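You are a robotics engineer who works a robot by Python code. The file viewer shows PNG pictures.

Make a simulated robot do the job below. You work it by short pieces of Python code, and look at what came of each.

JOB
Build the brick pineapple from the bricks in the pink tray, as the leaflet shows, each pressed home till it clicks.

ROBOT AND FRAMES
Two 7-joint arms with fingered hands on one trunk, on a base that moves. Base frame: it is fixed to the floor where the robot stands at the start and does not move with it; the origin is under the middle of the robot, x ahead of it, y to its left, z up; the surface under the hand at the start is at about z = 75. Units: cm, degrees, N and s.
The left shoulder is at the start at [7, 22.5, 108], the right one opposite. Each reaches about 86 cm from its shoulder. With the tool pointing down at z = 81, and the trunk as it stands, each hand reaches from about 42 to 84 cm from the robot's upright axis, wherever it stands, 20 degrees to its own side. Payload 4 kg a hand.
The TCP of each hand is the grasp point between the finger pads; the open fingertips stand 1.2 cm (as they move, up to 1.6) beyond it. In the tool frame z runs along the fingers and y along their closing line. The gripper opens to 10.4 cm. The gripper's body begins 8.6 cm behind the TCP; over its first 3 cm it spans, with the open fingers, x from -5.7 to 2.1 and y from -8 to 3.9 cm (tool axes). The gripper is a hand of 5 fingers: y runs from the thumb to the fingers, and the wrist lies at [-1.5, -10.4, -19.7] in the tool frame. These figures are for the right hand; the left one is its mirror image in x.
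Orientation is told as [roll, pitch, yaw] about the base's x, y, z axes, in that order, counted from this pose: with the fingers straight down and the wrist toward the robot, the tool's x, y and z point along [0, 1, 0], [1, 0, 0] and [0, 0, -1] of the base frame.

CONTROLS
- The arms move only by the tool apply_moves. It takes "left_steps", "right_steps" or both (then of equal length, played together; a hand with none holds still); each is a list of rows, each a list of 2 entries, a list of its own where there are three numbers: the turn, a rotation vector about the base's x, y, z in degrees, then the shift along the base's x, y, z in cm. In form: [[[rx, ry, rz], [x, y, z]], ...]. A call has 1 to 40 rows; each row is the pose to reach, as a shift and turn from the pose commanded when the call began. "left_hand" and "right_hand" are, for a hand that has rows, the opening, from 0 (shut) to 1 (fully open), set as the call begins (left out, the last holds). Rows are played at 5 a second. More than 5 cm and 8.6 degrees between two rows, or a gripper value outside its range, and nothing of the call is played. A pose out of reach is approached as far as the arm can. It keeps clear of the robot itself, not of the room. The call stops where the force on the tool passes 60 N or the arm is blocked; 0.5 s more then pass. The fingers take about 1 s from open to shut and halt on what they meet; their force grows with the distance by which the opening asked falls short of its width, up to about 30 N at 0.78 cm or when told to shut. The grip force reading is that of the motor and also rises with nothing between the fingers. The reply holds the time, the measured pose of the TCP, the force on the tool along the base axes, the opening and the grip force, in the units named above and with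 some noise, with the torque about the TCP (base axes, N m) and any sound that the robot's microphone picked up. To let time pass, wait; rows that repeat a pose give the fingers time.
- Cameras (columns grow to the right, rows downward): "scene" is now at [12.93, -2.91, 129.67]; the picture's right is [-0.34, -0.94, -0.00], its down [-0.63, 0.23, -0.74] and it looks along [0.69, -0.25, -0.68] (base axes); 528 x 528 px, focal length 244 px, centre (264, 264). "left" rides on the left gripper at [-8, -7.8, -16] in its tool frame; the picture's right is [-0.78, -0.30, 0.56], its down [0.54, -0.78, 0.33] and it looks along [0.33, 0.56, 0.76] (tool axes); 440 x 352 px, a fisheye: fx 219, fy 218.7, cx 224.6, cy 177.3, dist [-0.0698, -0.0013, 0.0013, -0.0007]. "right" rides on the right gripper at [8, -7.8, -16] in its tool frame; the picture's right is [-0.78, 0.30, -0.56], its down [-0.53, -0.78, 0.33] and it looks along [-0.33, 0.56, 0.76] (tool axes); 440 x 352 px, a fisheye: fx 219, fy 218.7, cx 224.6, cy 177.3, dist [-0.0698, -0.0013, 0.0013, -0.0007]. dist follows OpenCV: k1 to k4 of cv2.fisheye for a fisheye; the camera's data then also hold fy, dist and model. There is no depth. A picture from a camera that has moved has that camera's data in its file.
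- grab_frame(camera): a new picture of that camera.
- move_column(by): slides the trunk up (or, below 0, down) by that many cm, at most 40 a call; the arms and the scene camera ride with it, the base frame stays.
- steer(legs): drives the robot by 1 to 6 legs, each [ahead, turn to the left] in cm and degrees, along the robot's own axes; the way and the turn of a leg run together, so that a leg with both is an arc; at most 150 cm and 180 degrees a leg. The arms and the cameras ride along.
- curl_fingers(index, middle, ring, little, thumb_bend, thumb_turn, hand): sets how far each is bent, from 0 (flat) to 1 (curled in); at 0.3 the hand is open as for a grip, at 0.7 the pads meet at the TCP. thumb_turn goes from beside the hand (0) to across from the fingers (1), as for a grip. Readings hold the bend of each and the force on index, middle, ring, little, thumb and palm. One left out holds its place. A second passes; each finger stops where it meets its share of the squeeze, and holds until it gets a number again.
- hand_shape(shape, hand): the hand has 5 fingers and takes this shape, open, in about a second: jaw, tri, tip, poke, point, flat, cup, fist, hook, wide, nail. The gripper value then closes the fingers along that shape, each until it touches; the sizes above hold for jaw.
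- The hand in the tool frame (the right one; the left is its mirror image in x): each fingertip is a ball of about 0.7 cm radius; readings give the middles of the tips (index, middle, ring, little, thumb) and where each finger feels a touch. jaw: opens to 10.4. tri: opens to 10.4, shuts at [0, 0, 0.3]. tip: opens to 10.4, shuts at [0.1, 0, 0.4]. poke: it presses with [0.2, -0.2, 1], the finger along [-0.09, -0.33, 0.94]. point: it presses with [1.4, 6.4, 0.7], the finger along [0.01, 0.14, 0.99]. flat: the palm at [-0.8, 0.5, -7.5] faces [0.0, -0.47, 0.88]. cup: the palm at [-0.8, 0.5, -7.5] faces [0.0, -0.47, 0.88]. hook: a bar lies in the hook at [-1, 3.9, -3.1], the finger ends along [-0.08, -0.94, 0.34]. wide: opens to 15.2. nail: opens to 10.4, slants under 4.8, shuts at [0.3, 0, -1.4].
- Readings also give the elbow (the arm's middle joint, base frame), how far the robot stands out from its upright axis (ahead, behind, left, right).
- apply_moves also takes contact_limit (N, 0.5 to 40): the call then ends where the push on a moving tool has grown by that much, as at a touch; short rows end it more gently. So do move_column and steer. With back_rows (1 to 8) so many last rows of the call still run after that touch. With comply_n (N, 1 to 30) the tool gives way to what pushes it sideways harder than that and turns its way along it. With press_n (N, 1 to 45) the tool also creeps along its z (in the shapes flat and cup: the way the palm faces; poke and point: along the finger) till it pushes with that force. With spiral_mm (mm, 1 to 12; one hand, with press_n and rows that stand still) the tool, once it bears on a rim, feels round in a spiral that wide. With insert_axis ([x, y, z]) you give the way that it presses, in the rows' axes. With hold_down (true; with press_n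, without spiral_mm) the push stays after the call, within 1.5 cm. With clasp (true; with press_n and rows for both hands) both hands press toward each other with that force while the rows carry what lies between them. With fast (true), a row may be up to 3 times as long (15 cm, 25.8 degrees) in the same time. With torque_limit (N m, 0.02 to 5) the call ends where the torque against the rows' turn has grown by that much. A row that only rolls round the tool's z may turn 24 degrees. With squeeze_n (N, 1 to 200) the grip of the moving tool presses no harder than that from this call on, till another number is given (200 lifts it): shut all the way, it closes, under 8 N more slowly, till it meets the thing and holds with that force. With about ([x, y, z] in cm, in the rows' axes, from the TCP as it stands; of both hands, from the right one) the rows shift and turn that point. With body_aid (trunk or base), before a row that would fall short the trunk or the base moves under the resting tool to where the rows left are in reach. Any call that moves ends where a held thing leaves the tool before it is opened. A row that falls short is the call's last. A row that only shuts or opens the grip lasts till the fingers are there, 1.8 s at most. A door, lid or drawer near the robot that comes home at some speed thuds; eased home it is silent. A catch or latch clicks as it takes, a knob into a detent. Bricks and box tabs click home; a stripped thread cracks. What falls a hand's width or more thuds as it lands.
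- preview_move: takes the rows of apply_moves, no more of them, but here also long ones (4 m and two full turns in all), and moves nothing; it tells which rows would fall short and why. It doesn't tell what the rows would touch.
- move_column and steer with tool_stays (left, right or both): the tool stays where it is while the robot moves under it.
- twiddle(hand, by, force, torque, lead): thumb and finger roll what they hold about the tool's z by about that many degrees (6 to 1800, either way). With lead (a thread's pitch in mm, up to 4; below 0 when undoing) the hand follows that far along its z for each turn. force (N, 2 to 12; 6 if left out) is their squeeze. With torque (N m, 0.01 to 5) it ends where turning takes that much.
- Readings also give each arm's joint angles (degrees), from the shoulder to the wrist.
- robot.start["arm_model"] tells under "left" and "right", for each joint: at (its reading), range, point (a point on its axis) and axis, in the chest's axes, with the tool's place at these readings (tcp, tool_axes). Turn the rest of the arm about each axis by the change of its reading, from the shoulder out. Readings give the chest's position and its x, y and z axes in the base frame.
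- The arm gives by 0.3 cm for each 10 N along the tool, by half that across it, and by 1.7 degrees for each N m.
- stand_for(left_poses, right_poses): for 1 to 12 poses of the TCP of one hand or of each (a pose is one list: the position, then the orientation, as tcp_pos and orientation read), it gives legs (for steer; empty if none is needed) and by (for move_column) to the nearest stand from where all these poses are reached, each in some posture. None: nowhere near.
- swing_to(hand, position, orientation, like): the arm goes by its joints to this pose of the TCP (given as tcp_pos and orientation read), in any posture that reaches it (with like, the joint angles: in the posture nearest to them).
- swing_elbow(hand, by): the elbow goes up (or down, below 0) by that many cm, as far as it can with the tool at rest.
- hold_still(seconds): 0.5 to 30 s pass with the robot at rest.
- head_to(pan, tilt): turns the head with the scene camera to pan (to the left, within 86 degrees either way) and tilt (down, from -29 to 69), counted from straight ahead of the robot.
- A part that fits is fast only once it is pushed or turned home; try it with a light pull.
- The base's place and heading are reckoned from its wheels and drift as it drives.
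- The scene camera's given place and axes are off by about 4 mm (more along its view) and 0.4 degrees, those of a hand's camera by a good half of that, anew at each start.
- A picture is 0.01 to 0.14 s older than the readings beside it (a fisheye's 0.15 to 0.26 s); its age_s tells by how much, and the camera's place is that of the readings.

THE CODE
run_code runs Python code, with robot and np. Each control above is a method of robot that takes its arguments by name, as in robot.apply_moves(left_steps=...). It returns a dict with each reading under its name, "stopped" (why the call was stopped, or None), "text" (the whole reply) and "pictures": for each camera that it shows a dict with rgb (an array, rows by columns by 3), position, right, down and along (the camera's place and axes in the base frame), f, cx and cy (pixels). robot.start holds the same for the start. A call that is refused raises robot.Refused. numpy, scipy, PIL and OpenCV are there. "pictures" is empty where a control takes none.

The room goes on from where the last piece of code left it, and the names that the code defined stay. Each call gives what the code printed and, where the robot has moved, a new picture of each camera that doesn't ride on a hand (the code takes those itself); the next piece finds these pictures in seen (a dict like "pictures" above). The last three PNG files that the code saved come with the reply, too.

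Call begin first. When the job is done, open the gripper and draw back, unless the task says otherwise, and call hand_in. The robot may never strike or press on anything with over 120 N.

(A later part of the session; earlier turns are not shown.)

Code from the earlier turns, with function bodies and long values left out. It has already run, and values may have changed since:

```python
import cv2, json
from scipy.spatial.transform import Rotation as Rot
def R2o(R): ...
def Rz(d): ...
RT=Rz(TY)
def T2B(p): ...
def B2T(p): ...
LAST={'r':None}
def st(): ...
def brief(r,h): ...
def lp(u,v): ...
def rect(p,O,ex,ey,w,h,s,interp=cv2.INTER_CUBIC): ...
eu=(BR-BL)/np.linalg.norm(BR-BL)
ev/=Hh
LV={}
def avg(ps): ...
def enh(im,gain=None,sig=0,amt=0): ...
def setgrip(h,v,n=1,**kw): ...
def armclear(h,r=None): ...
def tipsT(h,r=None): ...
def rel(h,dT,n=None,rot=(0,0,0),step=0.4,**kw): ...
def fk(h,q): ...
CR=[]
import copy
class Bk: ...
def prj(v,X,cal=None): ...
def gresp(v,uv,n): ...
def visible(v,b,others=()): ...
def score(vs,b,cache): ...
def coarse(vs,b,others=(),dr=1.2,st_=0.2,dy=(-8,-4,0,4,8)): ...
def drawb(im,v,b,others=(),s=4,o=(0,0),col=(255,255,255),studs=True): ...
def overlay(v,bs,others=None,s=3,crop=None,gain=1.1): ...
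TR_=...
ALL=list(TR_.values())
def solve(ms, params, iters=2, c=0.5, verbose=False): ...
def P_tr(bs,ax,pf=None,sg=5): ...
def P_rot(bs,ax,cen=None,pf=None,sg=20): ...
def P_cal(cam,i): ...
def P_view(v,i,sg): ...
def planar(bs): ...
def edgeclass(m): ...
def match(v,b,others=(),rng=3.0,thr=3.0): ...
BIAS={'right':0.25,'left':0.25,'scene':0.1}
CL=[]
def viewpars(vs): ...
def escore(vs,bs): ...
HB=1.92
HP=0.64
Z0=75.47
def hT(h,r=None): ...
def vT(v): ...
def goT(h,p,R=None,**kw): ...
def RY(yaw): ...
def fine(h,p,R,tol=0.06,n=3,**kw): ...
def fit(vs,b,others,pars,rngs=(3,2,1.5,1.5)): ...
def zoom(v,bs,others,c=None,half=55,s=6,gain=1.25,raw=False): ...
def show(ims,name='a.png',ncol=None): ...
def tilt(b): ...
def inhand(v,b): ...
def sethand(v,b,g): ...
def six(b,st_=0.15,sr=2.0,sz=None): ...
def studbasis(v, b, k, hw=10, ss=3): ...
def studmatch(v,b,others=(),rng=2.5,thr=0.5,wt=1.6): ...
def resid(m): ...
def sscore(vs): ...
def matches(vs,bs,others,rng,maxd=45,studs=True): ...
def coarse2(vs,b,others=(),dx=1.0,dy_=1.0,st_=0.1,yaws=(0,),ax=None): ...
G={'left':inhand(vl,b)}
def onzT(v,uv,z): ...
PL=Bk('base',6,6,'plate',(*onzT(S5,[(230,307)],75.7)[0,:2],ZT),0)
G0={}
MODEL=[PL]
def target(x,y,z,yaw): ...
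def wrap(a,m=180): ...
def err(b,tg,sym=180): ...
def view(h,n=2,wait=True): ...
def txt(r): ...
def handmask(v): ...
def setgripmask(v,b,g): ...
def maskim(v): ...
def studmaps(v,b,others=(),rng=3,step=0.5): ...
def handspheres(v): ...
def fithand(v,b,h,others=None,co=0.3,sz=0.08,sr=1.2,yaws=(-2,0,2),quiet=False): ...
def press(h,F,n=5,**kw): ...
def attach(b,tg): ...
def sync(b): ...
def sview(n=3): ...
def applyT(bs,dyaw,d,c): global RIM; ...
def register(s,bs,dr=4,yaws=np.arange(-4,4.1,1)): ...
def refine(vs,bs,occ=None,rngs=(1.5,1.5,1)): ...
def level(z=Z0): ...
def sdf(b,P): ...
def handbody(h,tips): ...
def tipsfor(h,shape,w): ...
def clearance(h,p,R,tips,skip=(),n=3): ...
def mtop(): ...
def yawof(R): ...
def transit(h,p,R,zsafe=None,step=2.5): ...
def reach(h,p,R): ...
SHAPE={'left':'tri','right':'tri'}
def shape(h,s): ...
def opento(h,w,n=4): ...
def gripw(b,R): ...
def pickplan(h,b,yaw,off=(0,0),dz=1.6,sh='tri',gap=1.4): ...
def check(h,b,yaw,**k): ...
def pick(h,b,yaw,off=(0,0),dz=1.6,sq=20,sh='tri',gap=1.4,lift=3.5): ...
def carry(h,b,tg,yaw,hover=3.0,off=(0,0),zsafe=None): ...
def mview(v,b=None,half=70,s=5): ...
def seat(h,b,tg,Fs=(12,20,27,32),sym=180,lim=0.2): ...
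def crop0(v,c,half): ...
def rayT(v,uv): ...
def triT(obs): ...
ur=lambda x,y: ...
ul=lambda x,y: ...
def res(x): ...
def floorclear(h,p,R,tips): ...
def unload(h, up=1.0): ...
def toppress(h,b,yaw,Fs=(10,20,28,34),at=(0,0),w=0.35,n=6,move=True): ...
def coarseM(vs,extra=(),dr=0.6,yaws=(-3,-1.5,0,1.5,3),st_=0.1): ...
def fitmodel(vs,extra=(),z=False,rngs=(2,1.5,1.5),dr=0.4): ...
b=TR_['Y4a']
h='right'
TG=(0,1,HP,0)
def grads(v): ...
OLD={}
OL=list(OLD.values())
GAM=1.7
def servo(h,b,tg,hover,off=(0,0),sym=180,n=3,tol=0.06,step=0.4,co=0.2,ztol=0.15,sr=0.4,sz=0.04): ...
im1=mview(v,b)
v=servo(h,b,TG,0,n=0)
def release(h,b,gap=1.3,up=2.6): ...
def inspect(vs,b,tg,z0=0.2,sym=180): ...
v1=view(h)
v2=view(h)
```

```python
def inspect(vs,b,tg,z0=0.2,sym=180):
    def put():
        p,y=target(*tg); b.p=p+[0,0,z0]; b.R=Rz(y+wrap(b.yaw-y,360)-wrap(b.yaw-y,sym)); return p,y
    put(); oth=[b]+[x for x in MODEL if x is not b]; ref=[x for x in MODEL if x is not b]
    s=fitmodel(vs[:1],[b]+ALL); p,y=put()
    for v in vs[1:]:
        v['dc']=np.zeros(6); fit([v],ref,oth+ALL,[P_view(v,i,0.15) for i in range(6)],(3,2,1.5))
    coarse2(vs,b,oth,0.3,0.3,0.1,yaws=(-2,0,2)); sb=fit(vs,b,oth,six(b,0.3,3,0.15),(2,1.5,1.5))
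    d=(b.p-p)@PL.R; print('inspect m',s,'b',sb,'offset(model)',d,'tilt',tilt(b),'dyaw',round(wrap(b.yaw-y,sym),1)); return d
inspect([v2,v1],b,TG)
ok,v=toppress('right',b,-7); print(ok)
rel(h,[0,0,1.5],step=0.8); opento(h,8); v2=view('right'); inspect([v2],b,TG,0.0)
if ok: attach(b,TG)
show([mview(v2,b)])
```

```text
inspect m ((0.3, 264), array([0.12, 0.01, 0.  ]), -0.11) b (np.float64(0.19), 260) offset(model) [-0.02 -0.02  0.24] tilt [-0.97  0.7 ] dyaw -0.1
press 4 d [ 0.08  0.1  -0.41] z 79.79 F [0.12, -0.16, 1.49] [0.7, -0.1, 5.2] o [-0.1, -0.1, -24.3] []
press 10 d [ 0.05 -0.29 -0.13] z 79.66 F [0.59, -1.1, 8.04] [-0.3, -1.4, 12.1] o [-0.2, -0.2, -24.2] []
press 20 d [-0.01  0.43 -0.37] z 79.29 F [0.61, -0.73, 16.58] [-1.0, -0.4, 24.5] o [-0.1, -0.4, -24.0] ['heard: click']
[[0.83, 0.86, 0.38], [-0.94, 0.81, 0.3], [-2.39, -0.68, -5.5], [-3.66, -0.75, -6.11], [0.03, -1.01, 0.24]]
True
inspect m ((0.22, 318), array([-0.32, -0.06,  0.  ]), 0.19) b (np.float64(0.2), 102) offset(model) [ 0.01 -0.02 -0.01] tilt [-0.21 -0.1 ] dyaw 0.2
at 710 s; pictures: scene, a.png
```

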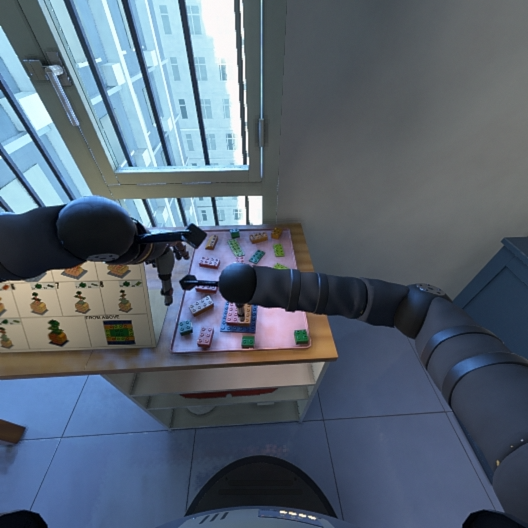

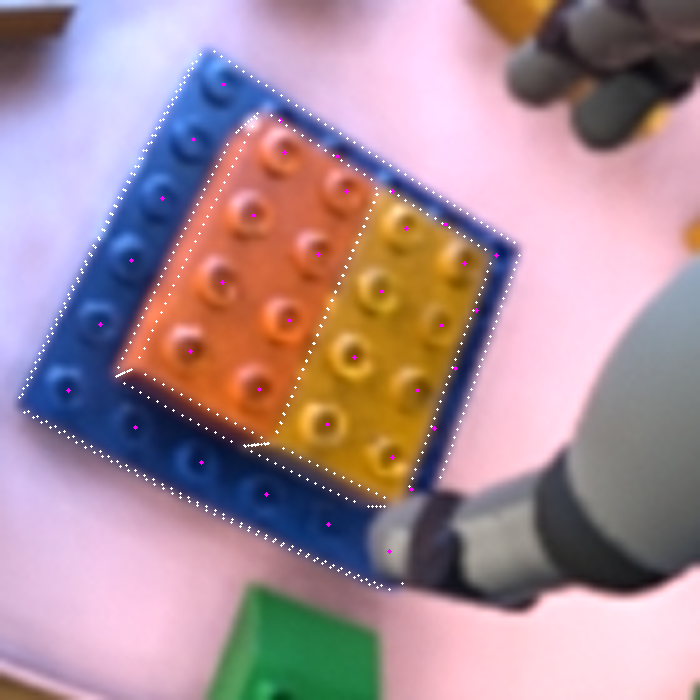

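```python
z1=HP;z2=z1+HB;z3=z2+HB;z4=z3+HB;z5=z4+HB;z6=z5+HP;z7=z6+HB;z8=z7+HP;z9=z8+HB;z10=z9+HP;z11=z10+HB;z12=z11+HP
OR=(215,85,25);YE=(225,150,15);GR=(15,115,45);LI=(125,165,35);BLU=(15,45,120)
PLAN=[(1,6,6,'plate',BLU,(0,0,0,0)),(2,4,2,'brick',OR,(0,-1,z1,0)),(2,4,2,'brick',YE,(0,1,z1,0)),
(3,4,2,'brick',YE,(-2,0,z2,90)),(3,4,2,'brick',OR,(0,0,z2,90)),(3,4,2,'brick',YE,(2,0,z2,90)),
(4,3,2,'brick',OR,(-1.5,-1,z3,0)),(4,3,2,'brick',YE,(1.5,-1,z3,0)),(4,3,2,'brick',YE,(-1.5,1,z3,0)),(4,3,2,'brick',OR,(1.5,1,z3,0)),
(5,4,2,'slope',YE,(-2,0,z4,90)),(5,4,2,'brick',OR,(0,0,z4,90)),(5,4,2,'slope',YE,(2,0,z4,-90)),
(6,4,2,'plate',GR,(0,0,z5,0)),(6,2,2,'brick',GR,(0,0,z6,0)),(7,6,2,'plate',LI,(0,0,z7,0)),(7,2,2,'brick',GR,(0,0,z8,0)),
(8,4,2,'plate',LI,(0,0,z9,90)),(8,2,2,'brick',GR,(0,0,z10,0)),(9,4,2,'plate',LI,(0,0,z11,0)),(9,2,2,'slope',GR,(-1,0,z12,90)),(9,2,2,'slope',GR,(1,0,z12,-90))]
def render(upto,A,u0,size):
    Ww,Hh_=size; vd=np.cross(A[0],A[1]); vd/=np.linalg.norm(vd); vd*=np.sign(vd[2])
    U,V=np.meshgrid(np.arange(Ww),np.arange(Hh_)); O=(np.c_[U.ravel(),V.ravel()]-u0)@np.linalg.pinv(A).T+vd*50
    best=np.full(len(O),1e9); col=np.full((len(O),3),235.); idm=np.full(len(O),-1)
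    for k,(s_,nx,ny,kind,c_,tg) in enumerate(PLAN):
        if s_>upto: continue
        x=Bk('',nx,ny,kind,(tg[0]*1.6,tg[1]*1.6,tg[2]),tg[3]); o=(O-x.p)@x.R; d=-vd@x.R
        den=x.N@d; t=(x.D-o@x.N.T)/den; tin=np.where(den<0,t,-1e9); t0=tin.max(1); t1=np.where(den>0,t,1e9).min(1); hit=(t1>t0)&(t0<best)
        nrm=(x.N@x.R.T)[tin.argmax(1)]; best[hit]=t0[hit]; col[hit]=np.array(c_)*(0.6+0.4*np.clip(nrm[hit]@[0.45,-0.2,0.85],0,1))[:,None]; idm[hit]=k*10+tin.argmax(1)[hit]
    idm=idm.reshape(Hh_,Ww); col=col.reshape(Hh_,Ww,3); e=(idm!=np.roll(idm,1,0))|(idm!=np.roll(idm,1,1)); col[e]=0
    return col.astype(np.uint8),e
ph=enh(rect(avg(LV[(19,6)]),lp(15,10.5),eu,-ev,8,10,70),np.array([1.55,1.7,2.0]),9,1.0)
Lc,Fc,Rc=np.array([750-630,580.]),np.array([955-630,655.]),np.array([1096-630,547.])
ax_,ay_=(Fc-Lc)/9.6,(Rc-Fc)/9.6; sc=np.hypot(ax_[0],ay_[0]); sel=np.hypot(ax_[1],ay_[1])/sc
A=np.array([[ax_[0],ay_[0],0],[ax_[1],ay_[1],-sc*np.sqrt(1-sel**2)]]); print(A,np.degrees(np.arcsin(sel)))
u0=(Lc+Rc)/2+[0,sc*0.3]
rd,e=render(9,A,u0,(560,700)); ov=ph.copy(); ov[e]=255
show([ph,rd,ov])
```

```text
[[ 21.35  14.69   0.  ]
 [  7.81 -11.25 -22.  ]] 31.901991457633198
at 710 s; pictures: a.png
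```

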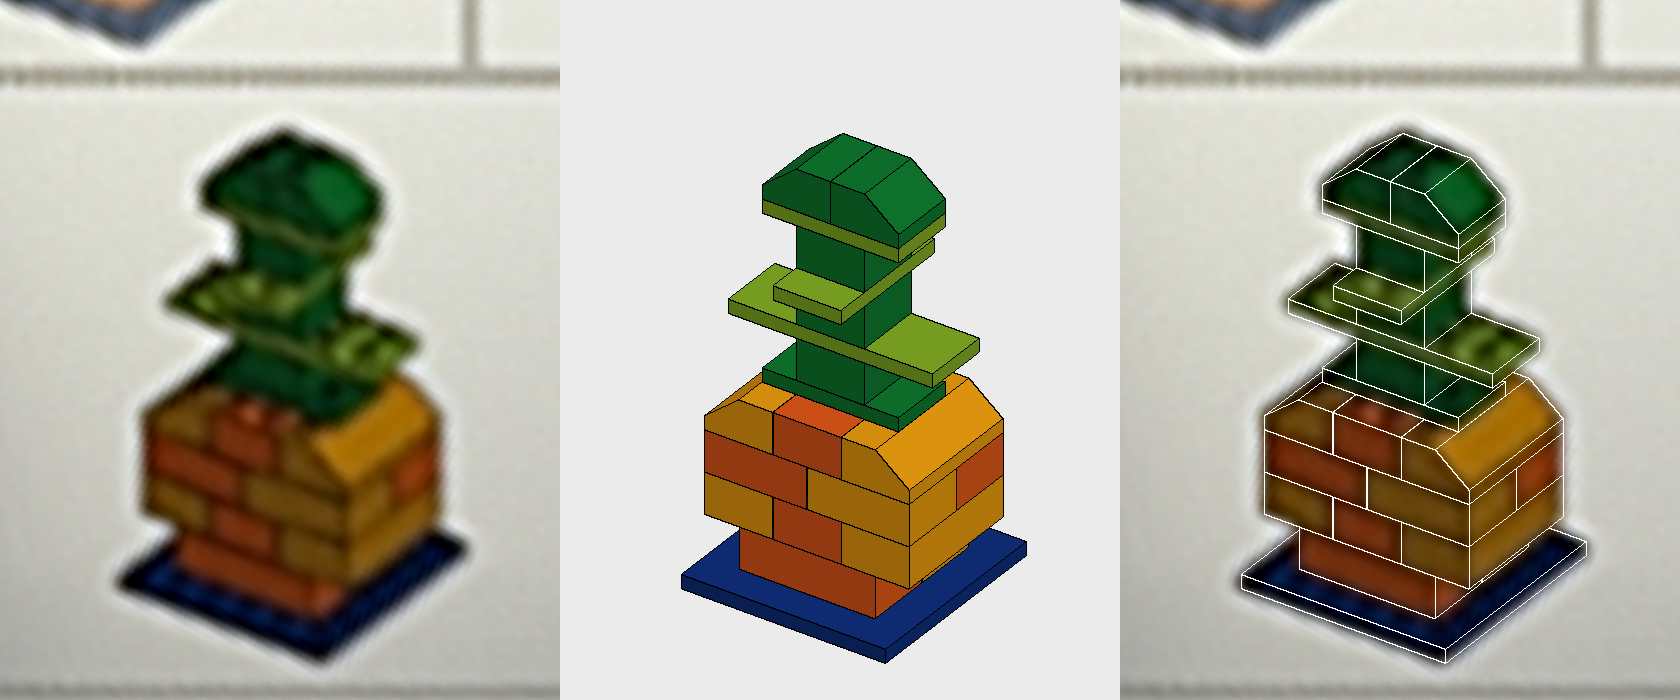

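```python
print(LAST['r']['chest position'],PL.p,PL.yaw)
goT('left',np.array([62,12,112.]),RY(0),quiet=True); armclear('left')
robot.move_column(by=-5); st(); armclear('left'); print(hT('right')[0])
```

```text
[11.01, -26.88, 113.49] [ 70.46 -17.18  75.47] 175.25974538311874
left elbow [ 33.06  32.93 115.59] wrist [ 51.52  13.63 131.69] forearm-leaf 39.7 cam-leaf 35.2 hand-leaf 18.6 q [100.4, 82.9, -61.8, 124.8, 87.7, -93.7, 42.1]
left elbow [ 32.81  33.09 110.67] wrist [ 51.53  13.6  126.79] forearm-leaf 36.1 cam-leaf 31.7 hand-leaf 16.1 q [102.7, 83.1, -64.5, 124.9, 87.7, -93.3, 42.2]
[ 70.7  -18.7   77.65]
at 714 s; pictures: scene
```

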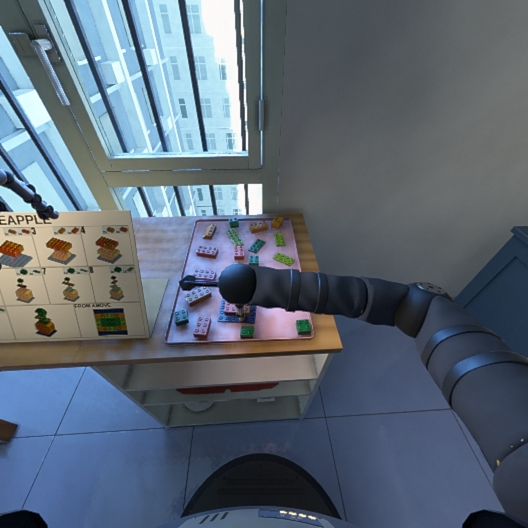

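```python
r=st(); print(r['right_mean force'],tipsT('right')[[0,1,4]])
rel('right',[0,0,6],step=0.8); v=view('right'); print(fitmodel([v],ALL)); refine([v],ALL,ALL+MODEL,(2,1.5))
for nm,hh,yw,off in [('O4b','right',-9,(0,0)),('O4b','right',-9,(1.2,0)),('O4b','right',81,(0,0.2)),('O4c','right',-13,(0,0)),('Y4b','right',33,(0,0)),('Y4b','right',123,(0,0))]: check(hh,TR_[nm],yw,off=off,gap=1.2)
```

```text
[0.01, -0.09, 0.45] [[ 75.39 -18.21  77.21]
 [ 75.22 -19.89  77.28]
 [ 65.91 -18.39  77.27]]
((0.23, 406), array([0.15, 0.02, 0.  ]), -0.06)
refine (np.float64(0.29411924784952714), 1011) [ 0.   -0.04  0.  ] -0.01
O4b right -9 w 3.2 [(-1.87, 'leaflet'), (0.99, 'Y4b'), (2.52, 'R2')] every row is in reach
O4b right -9 w 3.2 [(-2.19, 'leaflet'), (1.77, 'Y4b'), (3.09, 'R2')] every row is in reach
O4b right 81 w 6.4 [(0.48, 'rim'), (0.52, 'R2'), (3.85, 'Y4b')] every row is in reach
O4c right -13 w 3.2 [(2.88, 'YSb'), (4.13, 'O3b'), (4.19, 'rim')] right hand would fall short: row 2, 3 (row 2: the arm would meet the robot's body; short by 5.2 cm and 1.0 degrees; no clear posture reaches the last pose from here; it does with the base 20.0 cm ahead and 0.0 to the left; with body_aid the robot looks for a place from which the rows are in reach)
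Y4b right 33 w 3.2 [(1.52, 'O4b'), (2.21, 'rim'), (3.6, 'G2a')] every row is in reach
Y4b right 123 w 6.4 [(0.32, 'rim'), (0.97, 'G2a'), (1.78, 'O4b')] right hand would fall short: row 3 (row 3: the arm would meet the robot's body; short by 3.6 cm and 0.0 degrees; the last pose is in reach with the trunk moved by -5.0 cm; with body_aid the robot looks for a place from which the rows are in reach)
at 717 s; pictures: scene
```

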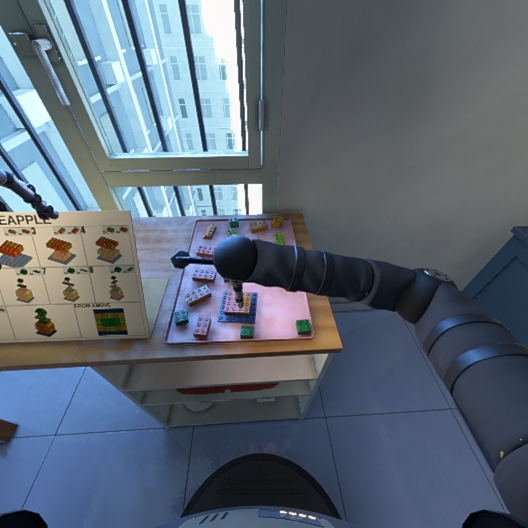

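```python
h='right'; b=TR_['O4b']; TG=(0,0,z2,90)
ims=pick(h,b,81,off=(0,0.35),gap=1.25,sq=20); armclear(h)
def place(h,b,tg,yaw,off=(0,0),sym=180,F=4,fin=(0,0),zsafe=None):
    nb=any(off)
    carry(h,b,tg,yaw,3.0 if nb else 1.6,np.array(off)*1.2,zsafe)
    v=servo(h,b,tg,2.7 if nb else 1.2,off,sym,n=1,tol=0.1,sr=1.2,sz=0.08,co=0.3); G0[h]=G[h]
    if nb: v=servo(h,b,tg,0.75,np.array(off)*0.8,sym,n=1)
    v=servo(h,b,tg,0.65,fin,sym,n=2); im=mview(v,b,s=4)
    r,ex=press(h,F,6); v=servo(h,b,tg,0,sym=sym,n=0)
    return [im,mview(v,b,s=4)]
ims+=place(h,b,TG,85); show(ims,ncol=2)
```

```text
look (np.float64(0.23), 136) [-0.09 -0.06  0.  ] 81.3 open 7.6
gripped (np.float64(0.27), 98) [-0.11 -0.57  1.77] yaw off -0.2 w 4.67 [8.8, 9.1, 0.1, 0.0, 18.3, 0.1]
inhand (np.float64(0.15), 95) [-0.11 -0.59  1.74] tilt [-0.31  0.21] yaw 80.99
right elbow [ 57.22 -37.27 102.2 ] wrist [ 80.99 -17.42 100.29] forearm-leaf 21.1 cam-leaf 16.9 hand-leaf 16.9 q [77.9, -10.6, -79.2, 35.3, 98.0, -59.1, -45.5]
servo m (0.3, 266) [-0.03 -0.11] 0.05 | b 0.25 104 [-0.11 -0.61  1.72] tilt [-1.02  0.51] | err(model) [-0.14  0.11 -1.65] -0.0
servo m (0.34, 279) [-0.03  0.05] 0.07 | b 0.2 100 [-0.13 -0.6   1.74] tilt [-1.17  0.25] | err(model) [ 0.05  0.02 -1.17] -0.1
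servo m (0.38, 282) [ 0. -0.] -0.04 | b 0.26 101 [-0.12 -0.61  1.72] tilt [-1.16  0.26] | err(model) [ 0.03  0.02 -1.18] -0.1
servo m (0.39, 269) [ 0.1  -0.07] -0.12 | b 0.21 103 [-0.13 -0.59  1.73] tilt [-1.09  0.22] | err(model) [-0.01 -0.01 -0.59] -0.1
press 4 d [-0.05  0.11 -0.14] z 80.25 F [0.01, -0.8, 2.51] [0.3, -1.7, 4.4] o [0.1, 0.2, 66.3] []
servo m (0.38, 275) [-0.07  0.06] 0.17 | b 0.31 99 [-0.15 -0.6   1.73] tilt [-0.7  -0.07] | err(model) [ 0.02 -0.01 -0.45] -0.1
at 740 s; pictures: scene, a.png
```

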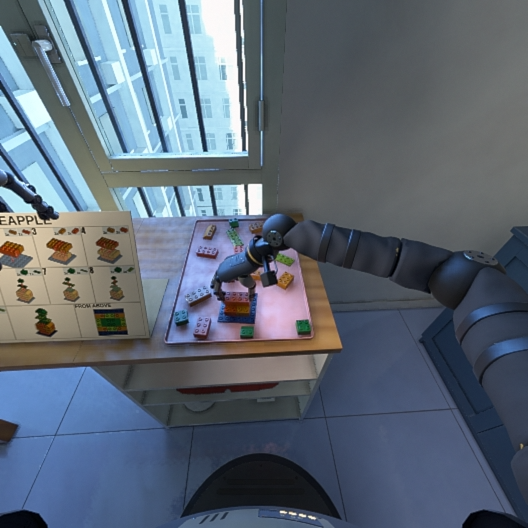

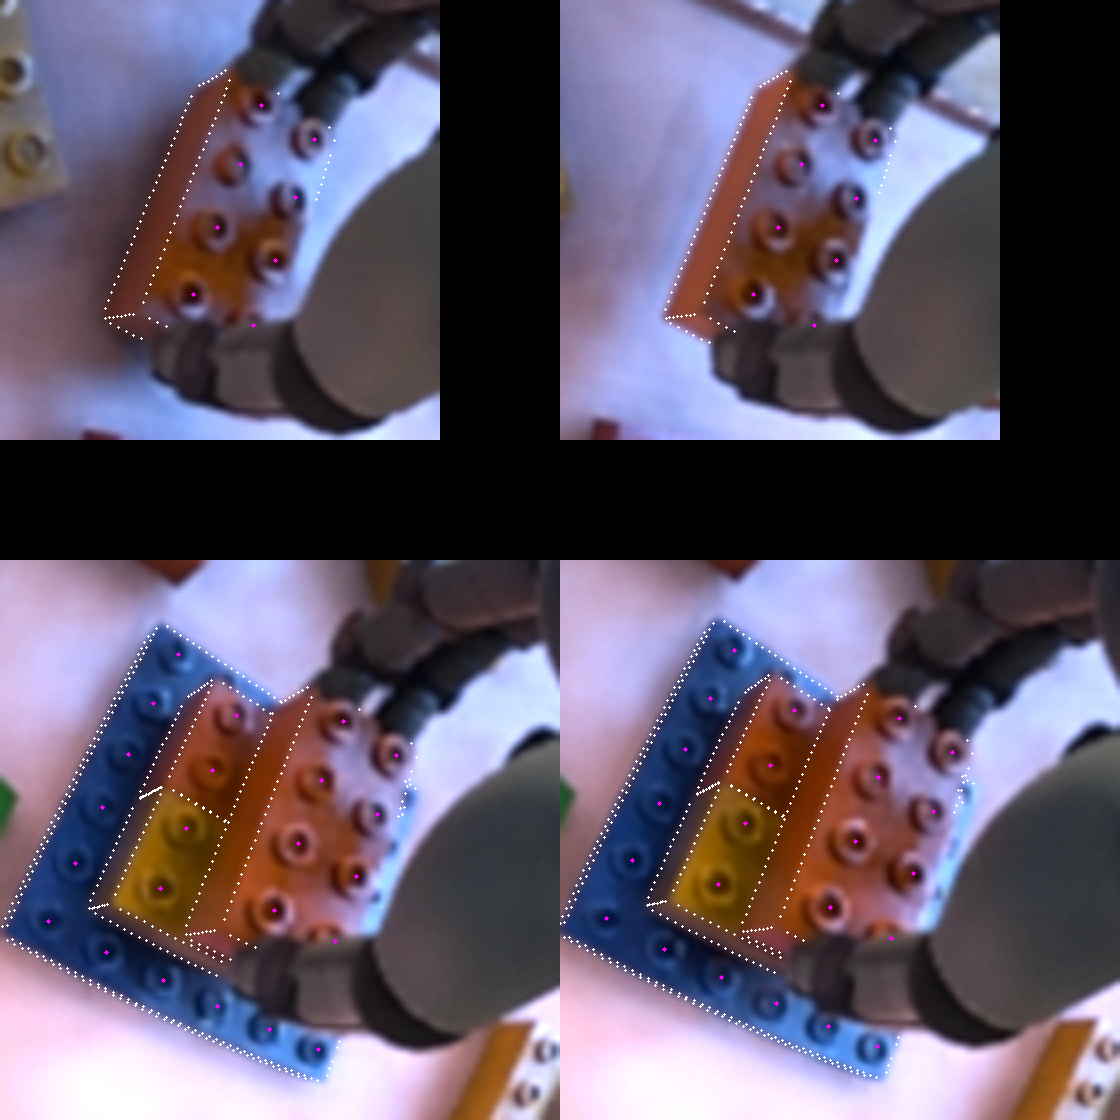

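```python
r,ex=press(h,7,6); v=servo(h,b,TG,0,n=0)
def finish(h,b,tg,yaw,sym=180,at=(0,0),Fs=(10,20,28,34),rel_=True):
    if rel_: release(h,b)
    v1=view(h); d=inspect([v1],b,tg,0.25,sym); ims=[mview(v1,b,s=4)]
    if np.linalg.norm(d[:2])>0.13 or np.abs(tilt(b)).max()>5 or d[2]>0.6: print('CHECK: not true'); return False,ims
    ok,v=toppress(h,b,yaw,Fs,at)
    rel(h,[0,0,1.2],step=0.6); opento(h,8); v2=view(h); d=inspect([v2],b,tg,0.0,sym); ims.append(mview(v2,b,s=4))
    if ok: attach(b,tg)
    print('clicked' if ok else 'NO CLICK'); return ok,ims
ok,ims=finish(h,b,TG,85); show(ims)
```

```text
press 7 d [-0.01 -0.01 -0.04] z 80.21 F [-0.44, -1.11, 6.28] [0.4, 0.4, 5.5] o [0.1, 0.1, 66.3] []
servo m (0.37, 266) [-0.06  0.02] -0.19 | b 0.29 101 [-0.16 -0.59  1.74] tilt [-0.63 -0.02] | err(model) [ 0.04  0.02 -0.33] -0.4
inspect m ((0.35, 264), array([0.03, 0.09, 0.  ]), -0.1) b (np.float64(0.27), 130) offset(model) [-0.1  -0.06  0.28] tilt [-0.03 -1.16] dyaw 0.5
press 4 d [ 0.05  0.02 -0.08] z 81.83 F [-0.18, 0.44, 2.89] [-0.2, -0.8, 3.1] o [-0.3, 0.0, 65.9] []
press 10 d [-0.11  0.12 -0.23] z 81.6 F [0.05, 1.39, 7.82] [-0.8, 1.2, 9.3] o [-0.4, -0.3, 65.9] []
press 20 d [ 0.01  0.12 -0.07] z 81.53 F [-0.35, 0.78, 17.19] [-0.8, -0.1, 21.2] o [-0.6, -0.5, 66.0] []
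press 28 d [ 0.07  0.16 -0.24] z 81.29 F [0.29, 2.42, 24.75] [-0.4, 3.3, 26.0] o [-1.0, -0.9, 66.0] ['heard: click']
[[0.88, 0.74, 0.41], [-0.88, 0.6, 0.19], [-2.5, -0.68, -5.55], [-3.63, -0.92, -6.15], [-0.03, -0.85, 0.39]]
inspect m ((0.3, 284), array([ 0.07, -0.53,  0.  ]), -0.28) b (np.float64(0.21), 121) offset(model) [0.02 0.02 0.02] tilt [-0.17  1.03] dyaw 0.0
clicked
at 768 s; pictures: scene, a.png
```

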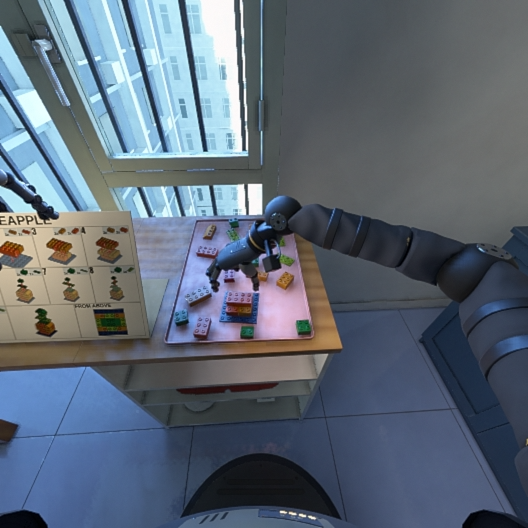

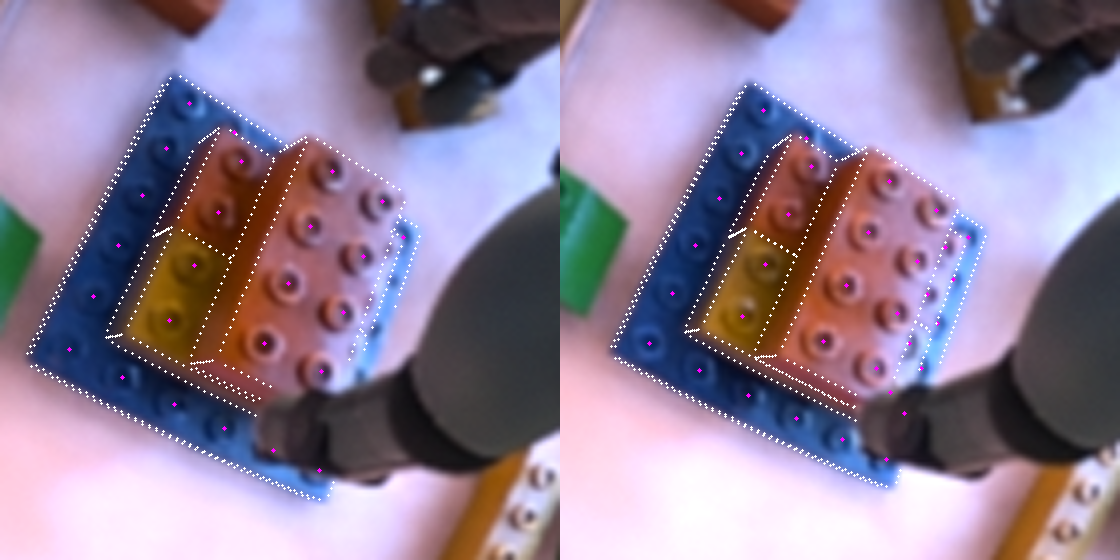

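```python
def setdown(h,b,pos,yawb,yawh,sym=180,gap=1.3,up=3.2,dry=False):
    g=G[h]; R0=hT(h)[1]; yb=np.degrees(np.arctan2(*(R0@g[1])[1::-1,0])); rely=yb-yawof(R0)
    yh=yawh+wrap(yawb-rely-yawh,sym); R=RY(yh); p=np.array([pos[0],pos[1],Z0])-R@g[0]
    tb=copy.deepcopy(b); tb.p=p+R@g[0]; tb.R=R@g[1]; w=gripw(tb,R)
    P=tb.W(tb.P); cl=sorted((round(float(sdf(x,P).min()),1),x.name) for x in ALL+MODEL if x is not b)[:2]
    hc=clearance(h,p,R,tipsfor(h,SHAPE[h] if SHAPE[h]!='nail' else 'tip',w+gap),[b]); print('setdown yaw',round(yh),cl,hc)
    if dry: print(reach(h,p,R)); return
    assert cl[0][0]>0.4 and hc[0][0]>0.15
    transit(h,p+[0,0,2.6],R)
    r=rel(h,[0,0,-2.1],step=0.5,contact_limit=3); r,ex=press(h,2,5)
    v=view(h); sethand(v,b,G[h]); b.p[2]=Z0; b.R=Rz(b.yaw)
    release(h,b,gap,up); ALL.append(b)
    v=view(h); coarse2([v],b,ALL+MODEL,0.6,0.6,0.1,yaws=(-4,-2,0,2,4)); print('down',fit([v],b,ALL+MODEL,planar([b]),(2,1.5,1.5)),b.p,round(b.yaw,1))
    return [zoom(v,[b],ALL+MODEL,s=4)]
b=TR_['Y4b']; ims=pick(h,b,33,sq=10); armclear(h)
ims+=setdown(h,b,(72,-28.5),50,-35+180-5) if False else []
setdown(h,b,(72,-28.5),10,100,dry=True); setdown(h,b,(72,-28.5),80,-10,dry=True); show(ims)
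```

```text
look (np.float64(0.35), 112) [-0.12  0.04  0.  ] -56.8 open 4.52
gripped (np.float64(0.24), 74) [-0.04 -0.35  1.65] yaw off 0.6 w 1.5 [4.4, 3.7, 0.0, 0.0, 8.6, 0.0]
inhand (np.float64(0.17), 79) [-0.05 -0.38  1.62] tilt [-0.49  1.32] yaw -55.87
right elbow [ 58.3  -43.03 103.59] wrist [ 66.12 -13.2  100.39] forearm-leaf 19.0 cam-leaf 12.4 hand-leaf 11.8 q [80.9, -0.4, -93.7, 79.4, 52.1, -60.6, 54.9]
setdown yaw 99 [(1.1, 'Y3a'), (3.5, 'base')] [(1.54, 'base'), (1.86, 'O4b'), (2.31, 'Y4a')]
every row is in reach
setdown yaw -11 [(2.6, 'base'), (2.8, 'Y3a')] [(-0.25, 'Y3a'), (3.86, 'YSa'), (4.23, 'rim')]
every row is in reach
at 782 s; pictures: scene, a.png
```

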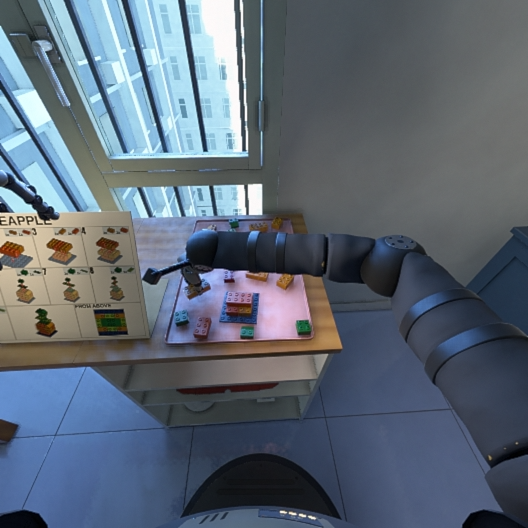

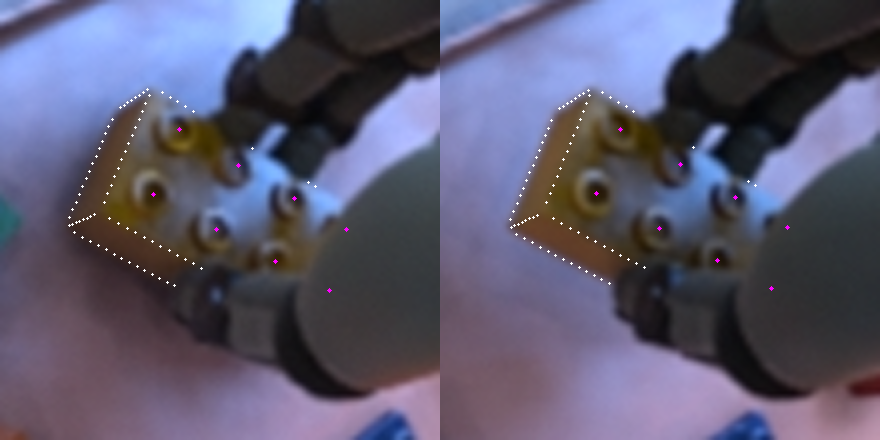

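```python
ims=setdown(h,b,(69.5,-29.2),5,95)
TG=(2,0,z2,90)
ims+=pick(h,b,5,off=(-0.2,0.3),dz=1.7,sq=28)
ims+=place(h,b,TG,85,off=(0.25,0),fin=(0.02,0)); show(ims,ncol=3)
```

```text
setdown yaw 94 [(1.5, 'G2c'), (3.3, 'Y3a')] [(2.35, 'base'), (2.7, 'O4b'), (2.89, 'rim')]
press 2 d [ 0.18  0.05 -0.29] z 77.18 F [0.08, 0.43, 1.39] [0.1, 1.3, 4.8] o [0.2, 0.0, 74.6] []
down (np.float64(0.17), 119) [ 69.66 -28.82  75.47] 4.4
look (np.float64(0.19), 138) [-0.16  0.07  0.  ] 4.3 open 7.74
gripped (np.float64(0.23), 109) [ 0.13 -0.42  1.69] yaw off 0.9 w 4.32 [0.0, 0.1, 0.0, 0.0, 0.0, 0.0]
inhand (np.float64(0.13), 106) [ 0.07 -0.48  1.69] tilt [1.44 1.22] yaw 5.01
servo m (0.32, 185) [ 0.1  -0.09] -0.07 | b 0.24 102 [ 0.11 -0.51  1.67] tilt [-0.77  0.74] | err(model) [-0.17 -0.15 -3.1 ] 0.3
servo m (0.27, 153) [-0.12 -0.03] -0.02 | b 0.21 106 [ 0.07 -0.49  1.71] tilt [-1.01  0.18] | err(model) [-0.16  0.06 -2.59] -0.5
servo m (0.31, 166) [-0.01 -0.  ] -0.03 | b 0.21 107 [ 0.07 -0.49  1.71] tilt [-1.11  0.18] | err(model) [-0.16  0.06 -2.58] -0.5
servo m (0.36, 137) [0.04 0.07] 0.1 | b 0.18 106 [ 0.07 -0.5   1.7 ] tilt [-1.04  0.12] | err(model) [-0.19  0.04 -0.73] 0.1
servo m (0.38, 135) [-0. -0.] 0.02 | b 0.16 104 [ 0.12 -0.51  1.69] tilt [-1.02  0.46] | err(model) [-0.24  0.03 -0.75] -0.3
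servo m (0.36, 132) [0.06 0.12] 0.31 | b 0.19 106 [ 0.16 -0.51  1.69] tilt [-0.99  0.33] | err(model) [-0.06 -0.04 -0.79] 1.6
servo m (0.33, 136) [-0.01 -0.11] -0.02 | b 0.17 102 [ 0.08 -0.5   1.69] tilt [-1.05  0.09] | err(model) [-0.   -0.01 -0.65] -0.5
press 4 d [-0.03  0.01 -0.25] z 80.09 F [-0.85, -0.54, 2.53] [0.2, 0.3, 3.1] o [-0.1, -0.1, 65.9] []
servo m (0.37, 132) [-0.02 -0.  ] 0.68 | b 0.16 105 [ 0.05 -0.5   1.69] tilt [-0.99 -0.18] | err(model) [ 0.    0.02 -0.36] 0.0
at 823 s; pictures: scene, a.png
```

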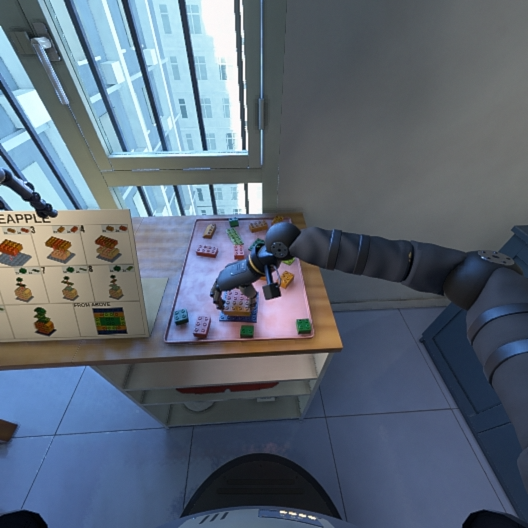

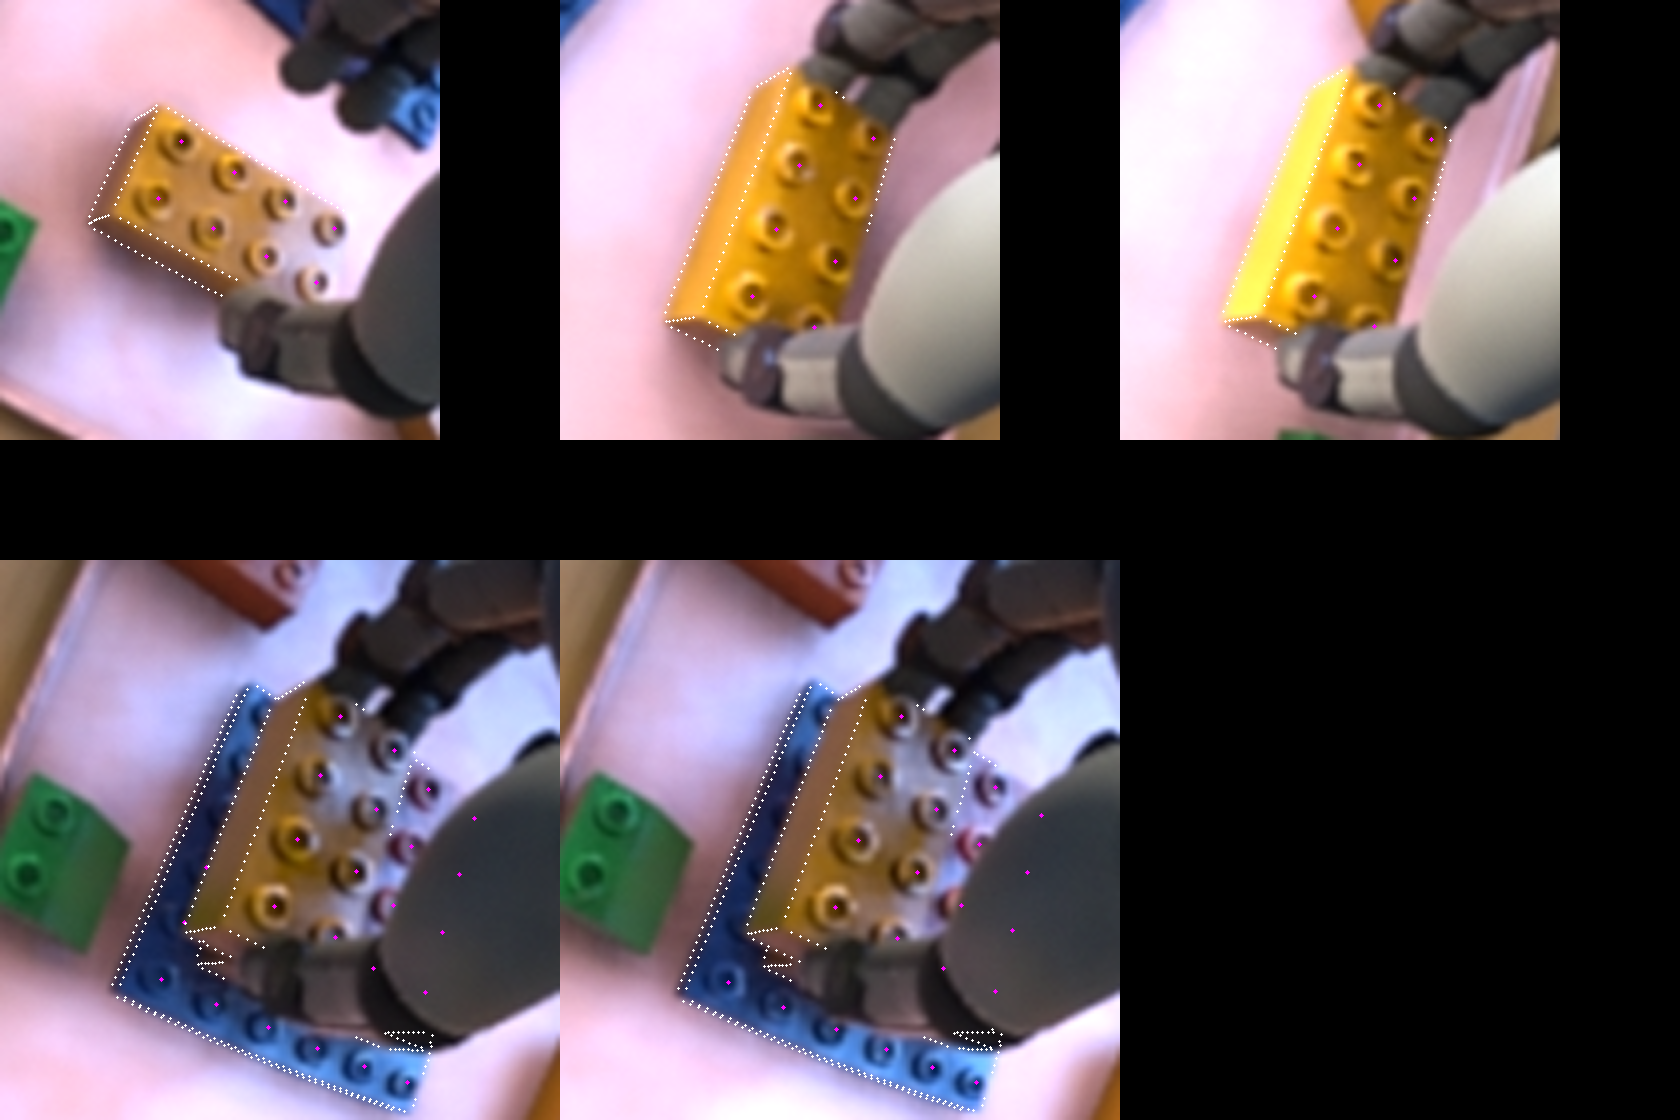

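```python
def grippress(h,b,tg,Fs=(7,10,13,16),maxsink=0.55,sym=180):
    z0=hT(h)[0][2]
    for F in Fs:
        r,ex=press(h,F,5)
        if 'click' in ex: return True
        if 'pop' in ex or r['stopped'] or z0-hT(h)[0][2]>maxsink: print('stop: sink',round(z0-hT(h)[0][2],2)); return False
    return False
ok=grippress(h,b,TG); print(ok); v=servo(h,b,TG,0,n=0,sr=2,sz=0.15); show([mview(v,b)])
```

```text
press 7 d [-0.07 -0.01 -0.05] z 80.03 F [-1.12, -0.3, 5.73] [-1.7, -0.8, 6.9] o [-0.2, -0.3, 65.8] []
press 10 d [ 0.02  0.01 -0.19] z 79.84 F [-0.53, 0.1, 7.83] [-0.3, -0.1, 7.3] o [-0.2, -0.3, 65.8] []
press 13 d [ 0.04 -0.01 -0.15] z 79.69 F [-1.2, -0.13, 11.03] [0.5, -0.7, 12.3] o [-0.3, -0.6, 65.7] []
press 16 d [ 0.08 -0.01 -0.1 ] z 79.59 F [-1.13, -1.35, 14.87] [-2.1, -0.8, 15.7] o [-0.3, -0.7, 65.6] []
False
servo m (0.34, 148) [ 0.09 -0.06] -0.22 | b 0.16 109 [-0.   -0.53  1.65] tilt [ 0.04 -2.84] | err(model) [0.07 0.06 0.13] -0.5
at 829 s; pictures: scene, a.png
```

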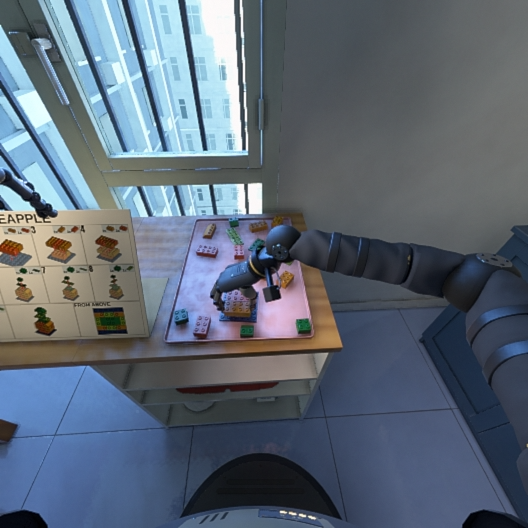

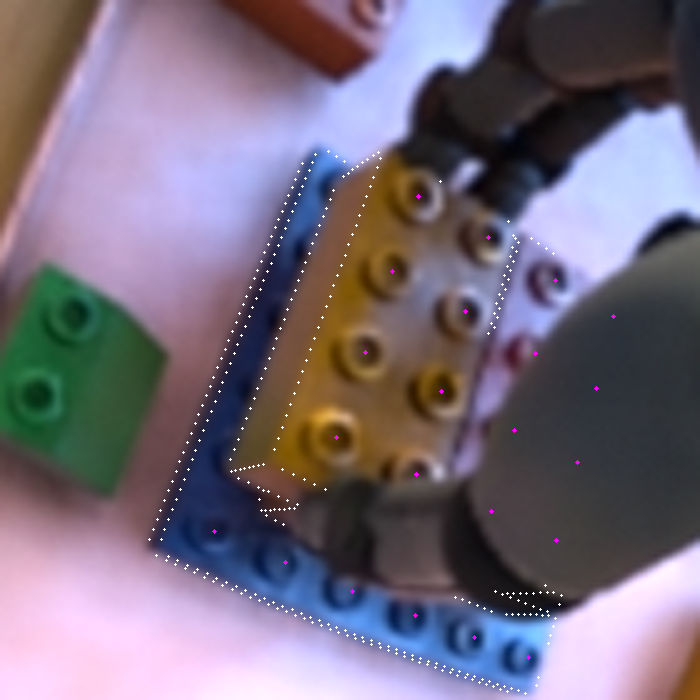

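```python
def heard(r): return [l for l in r['text'].split('\n') if l.startswith('heard')]
piv=target(1.5,0,z2,0)[0]; p,R=hT(h); ax=-PL.R[:,1]
r=rel(h,[0,0,0.15],n=5,rot=ax*4.0,about=list(map(float,T2B(piv-p)))); print(heard(r)); brief(r,h)
v=servo(h,b,TG,0,n=0,sr=3,sz=0.15)
ok=bool(heard(r)) or grippress(h,b,TG,(14,17),0.3); print(ok); v=servo(h,b,TG,0,n=0,sr=3,sz=0.15); show([mview(v,b)])
```

```text
['heard: click']
right T [ 67.63 -16.94  79.62] o [3.6, -0.5, 65.5] F [-0.6, 0.1, 12.5] w 4.59 stop None {'heard': 'click'}
servo m (0.55, 148) [-0.08  0.08] 0.07 | b 0.19 105 [-0.01 -0.54  1.61] tilt [ 0.24 -0.9 ] | err(model) [0.02 0.06 0.02] -0.4
True
servo m (0.48, 149) [0.01 0.  ] -0.01 | b 0.2 104 [-0.01 -0.54  1.6 ] tilt [ 0.28 -0.92] | err(model) [0.02 0.05 0.02] -0.5
at 831 s; pictures: scene, a.png
```

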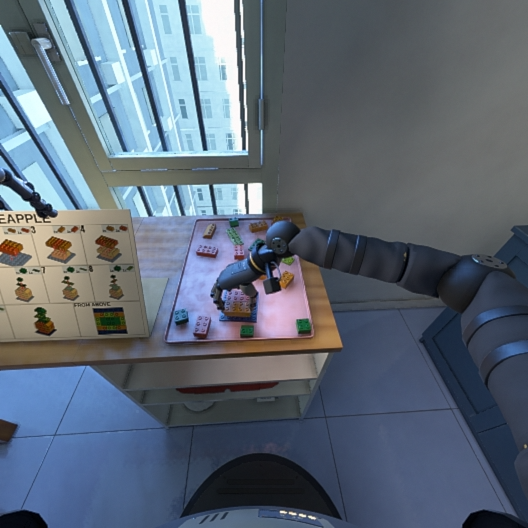

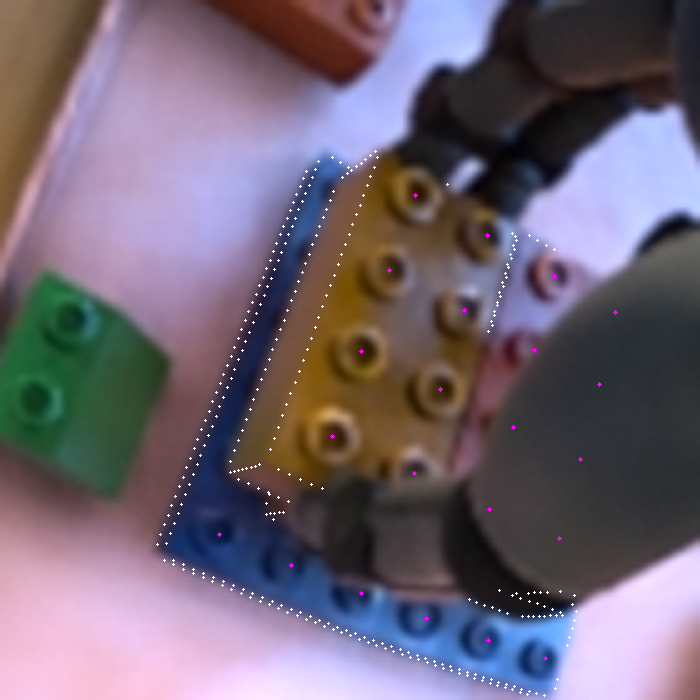

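```python
release(h,b); goT(h,hT(h)[0]+[2,-1,1],RY(80),quiet=True); v=view(h); inspect([v],b,TG,0.0); attach(b,TG)
s=sview()
show([mview(v),overlay(s,[],s=4,crop=(180,400,350,528))])
print(onzT(s,[(264,456)],0),onzT(s,[(264,456)],25),onzT(s,[(264,456)],35),onzT(s,[(230,423),(280,421)],0),B2T([*LAST['r']['robot x, y, heading'][:2],0]))
for nm in ('Y4c','Y3b','YSb','O4c','GSb'):
    x=TR_[nm]; print(nm,x.p,x.yaw)
for pos,yaw in (((104.7,-23,77.2),21),((107.3,-30,77.2),65),((102.5,-5.5,77.2),-10),((91.6,-6.3,77.2),77),((91.6,-6.3,77.2),-13)):
    r=robot.stand_for(right_poses=[list(map(float,np.r_[T2B(pos),R2o(RT@RY(yaw))]))]); print(pos,yaw,r['text'])
```

```text
inspect m ((0.41, 231), array([-0.02,  0.04,  0.  ]), 0.37) b (np.float64(0.25), 155) offset(model) [-0.06 -0.06 -0.13] tilt [ 0.88 -0.72] dyaw 0.5
[[ 47.25 -23.76   0.  ]] [[ 44.42 -23.5   25.  ]] [[ 43.29 -23.4   35.  ]] [[ 59.59  -8.69   0.  ]
 [ 59.68 -31.5    0.  ]] [ 19.31 -21.41   0.  ]
Y4c [104.73 -23.06  75.47] -68.57997784786083
Y3b [107.44 -30.08  75.47] -24.325726645566927
YSb [102.56  -5.58  75.47] -9.664932369351071
O4c [91.7  -6.27 75.47] 76.97984210473975
GSb [107.59 -13.98  75.47] 103.7339562021286
(104.7, -23, 77.2) 21 legs: [[0.0, 45.0], [10.61, 0.0], [0.0, -15.0]]
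by: -10.0
(107.3, -30, 77.2) 65 legs: [[0.0, -45.0], [10.61, 0.0], [0.0, 105.0]]
by: -10.0
(102.5, -5.5, 77.2) -10 legs: [[0.0, 63.4], [16.77, 0.0], [0.0, -33.4]]
by: -10.0
(91.6, -6.3, 77.2) 77 legs: [[0.0, 45.0], [10.61, 0.0], [0.0, -15.0]]
by: 0.0
(91.6, -6.3, 77.2) -13 legs: [[0.0, 71.6], [23.72, 0.0], [0.0, -71.6]]
by: 0.0
at 837 s; pictures: scene, a.png
```

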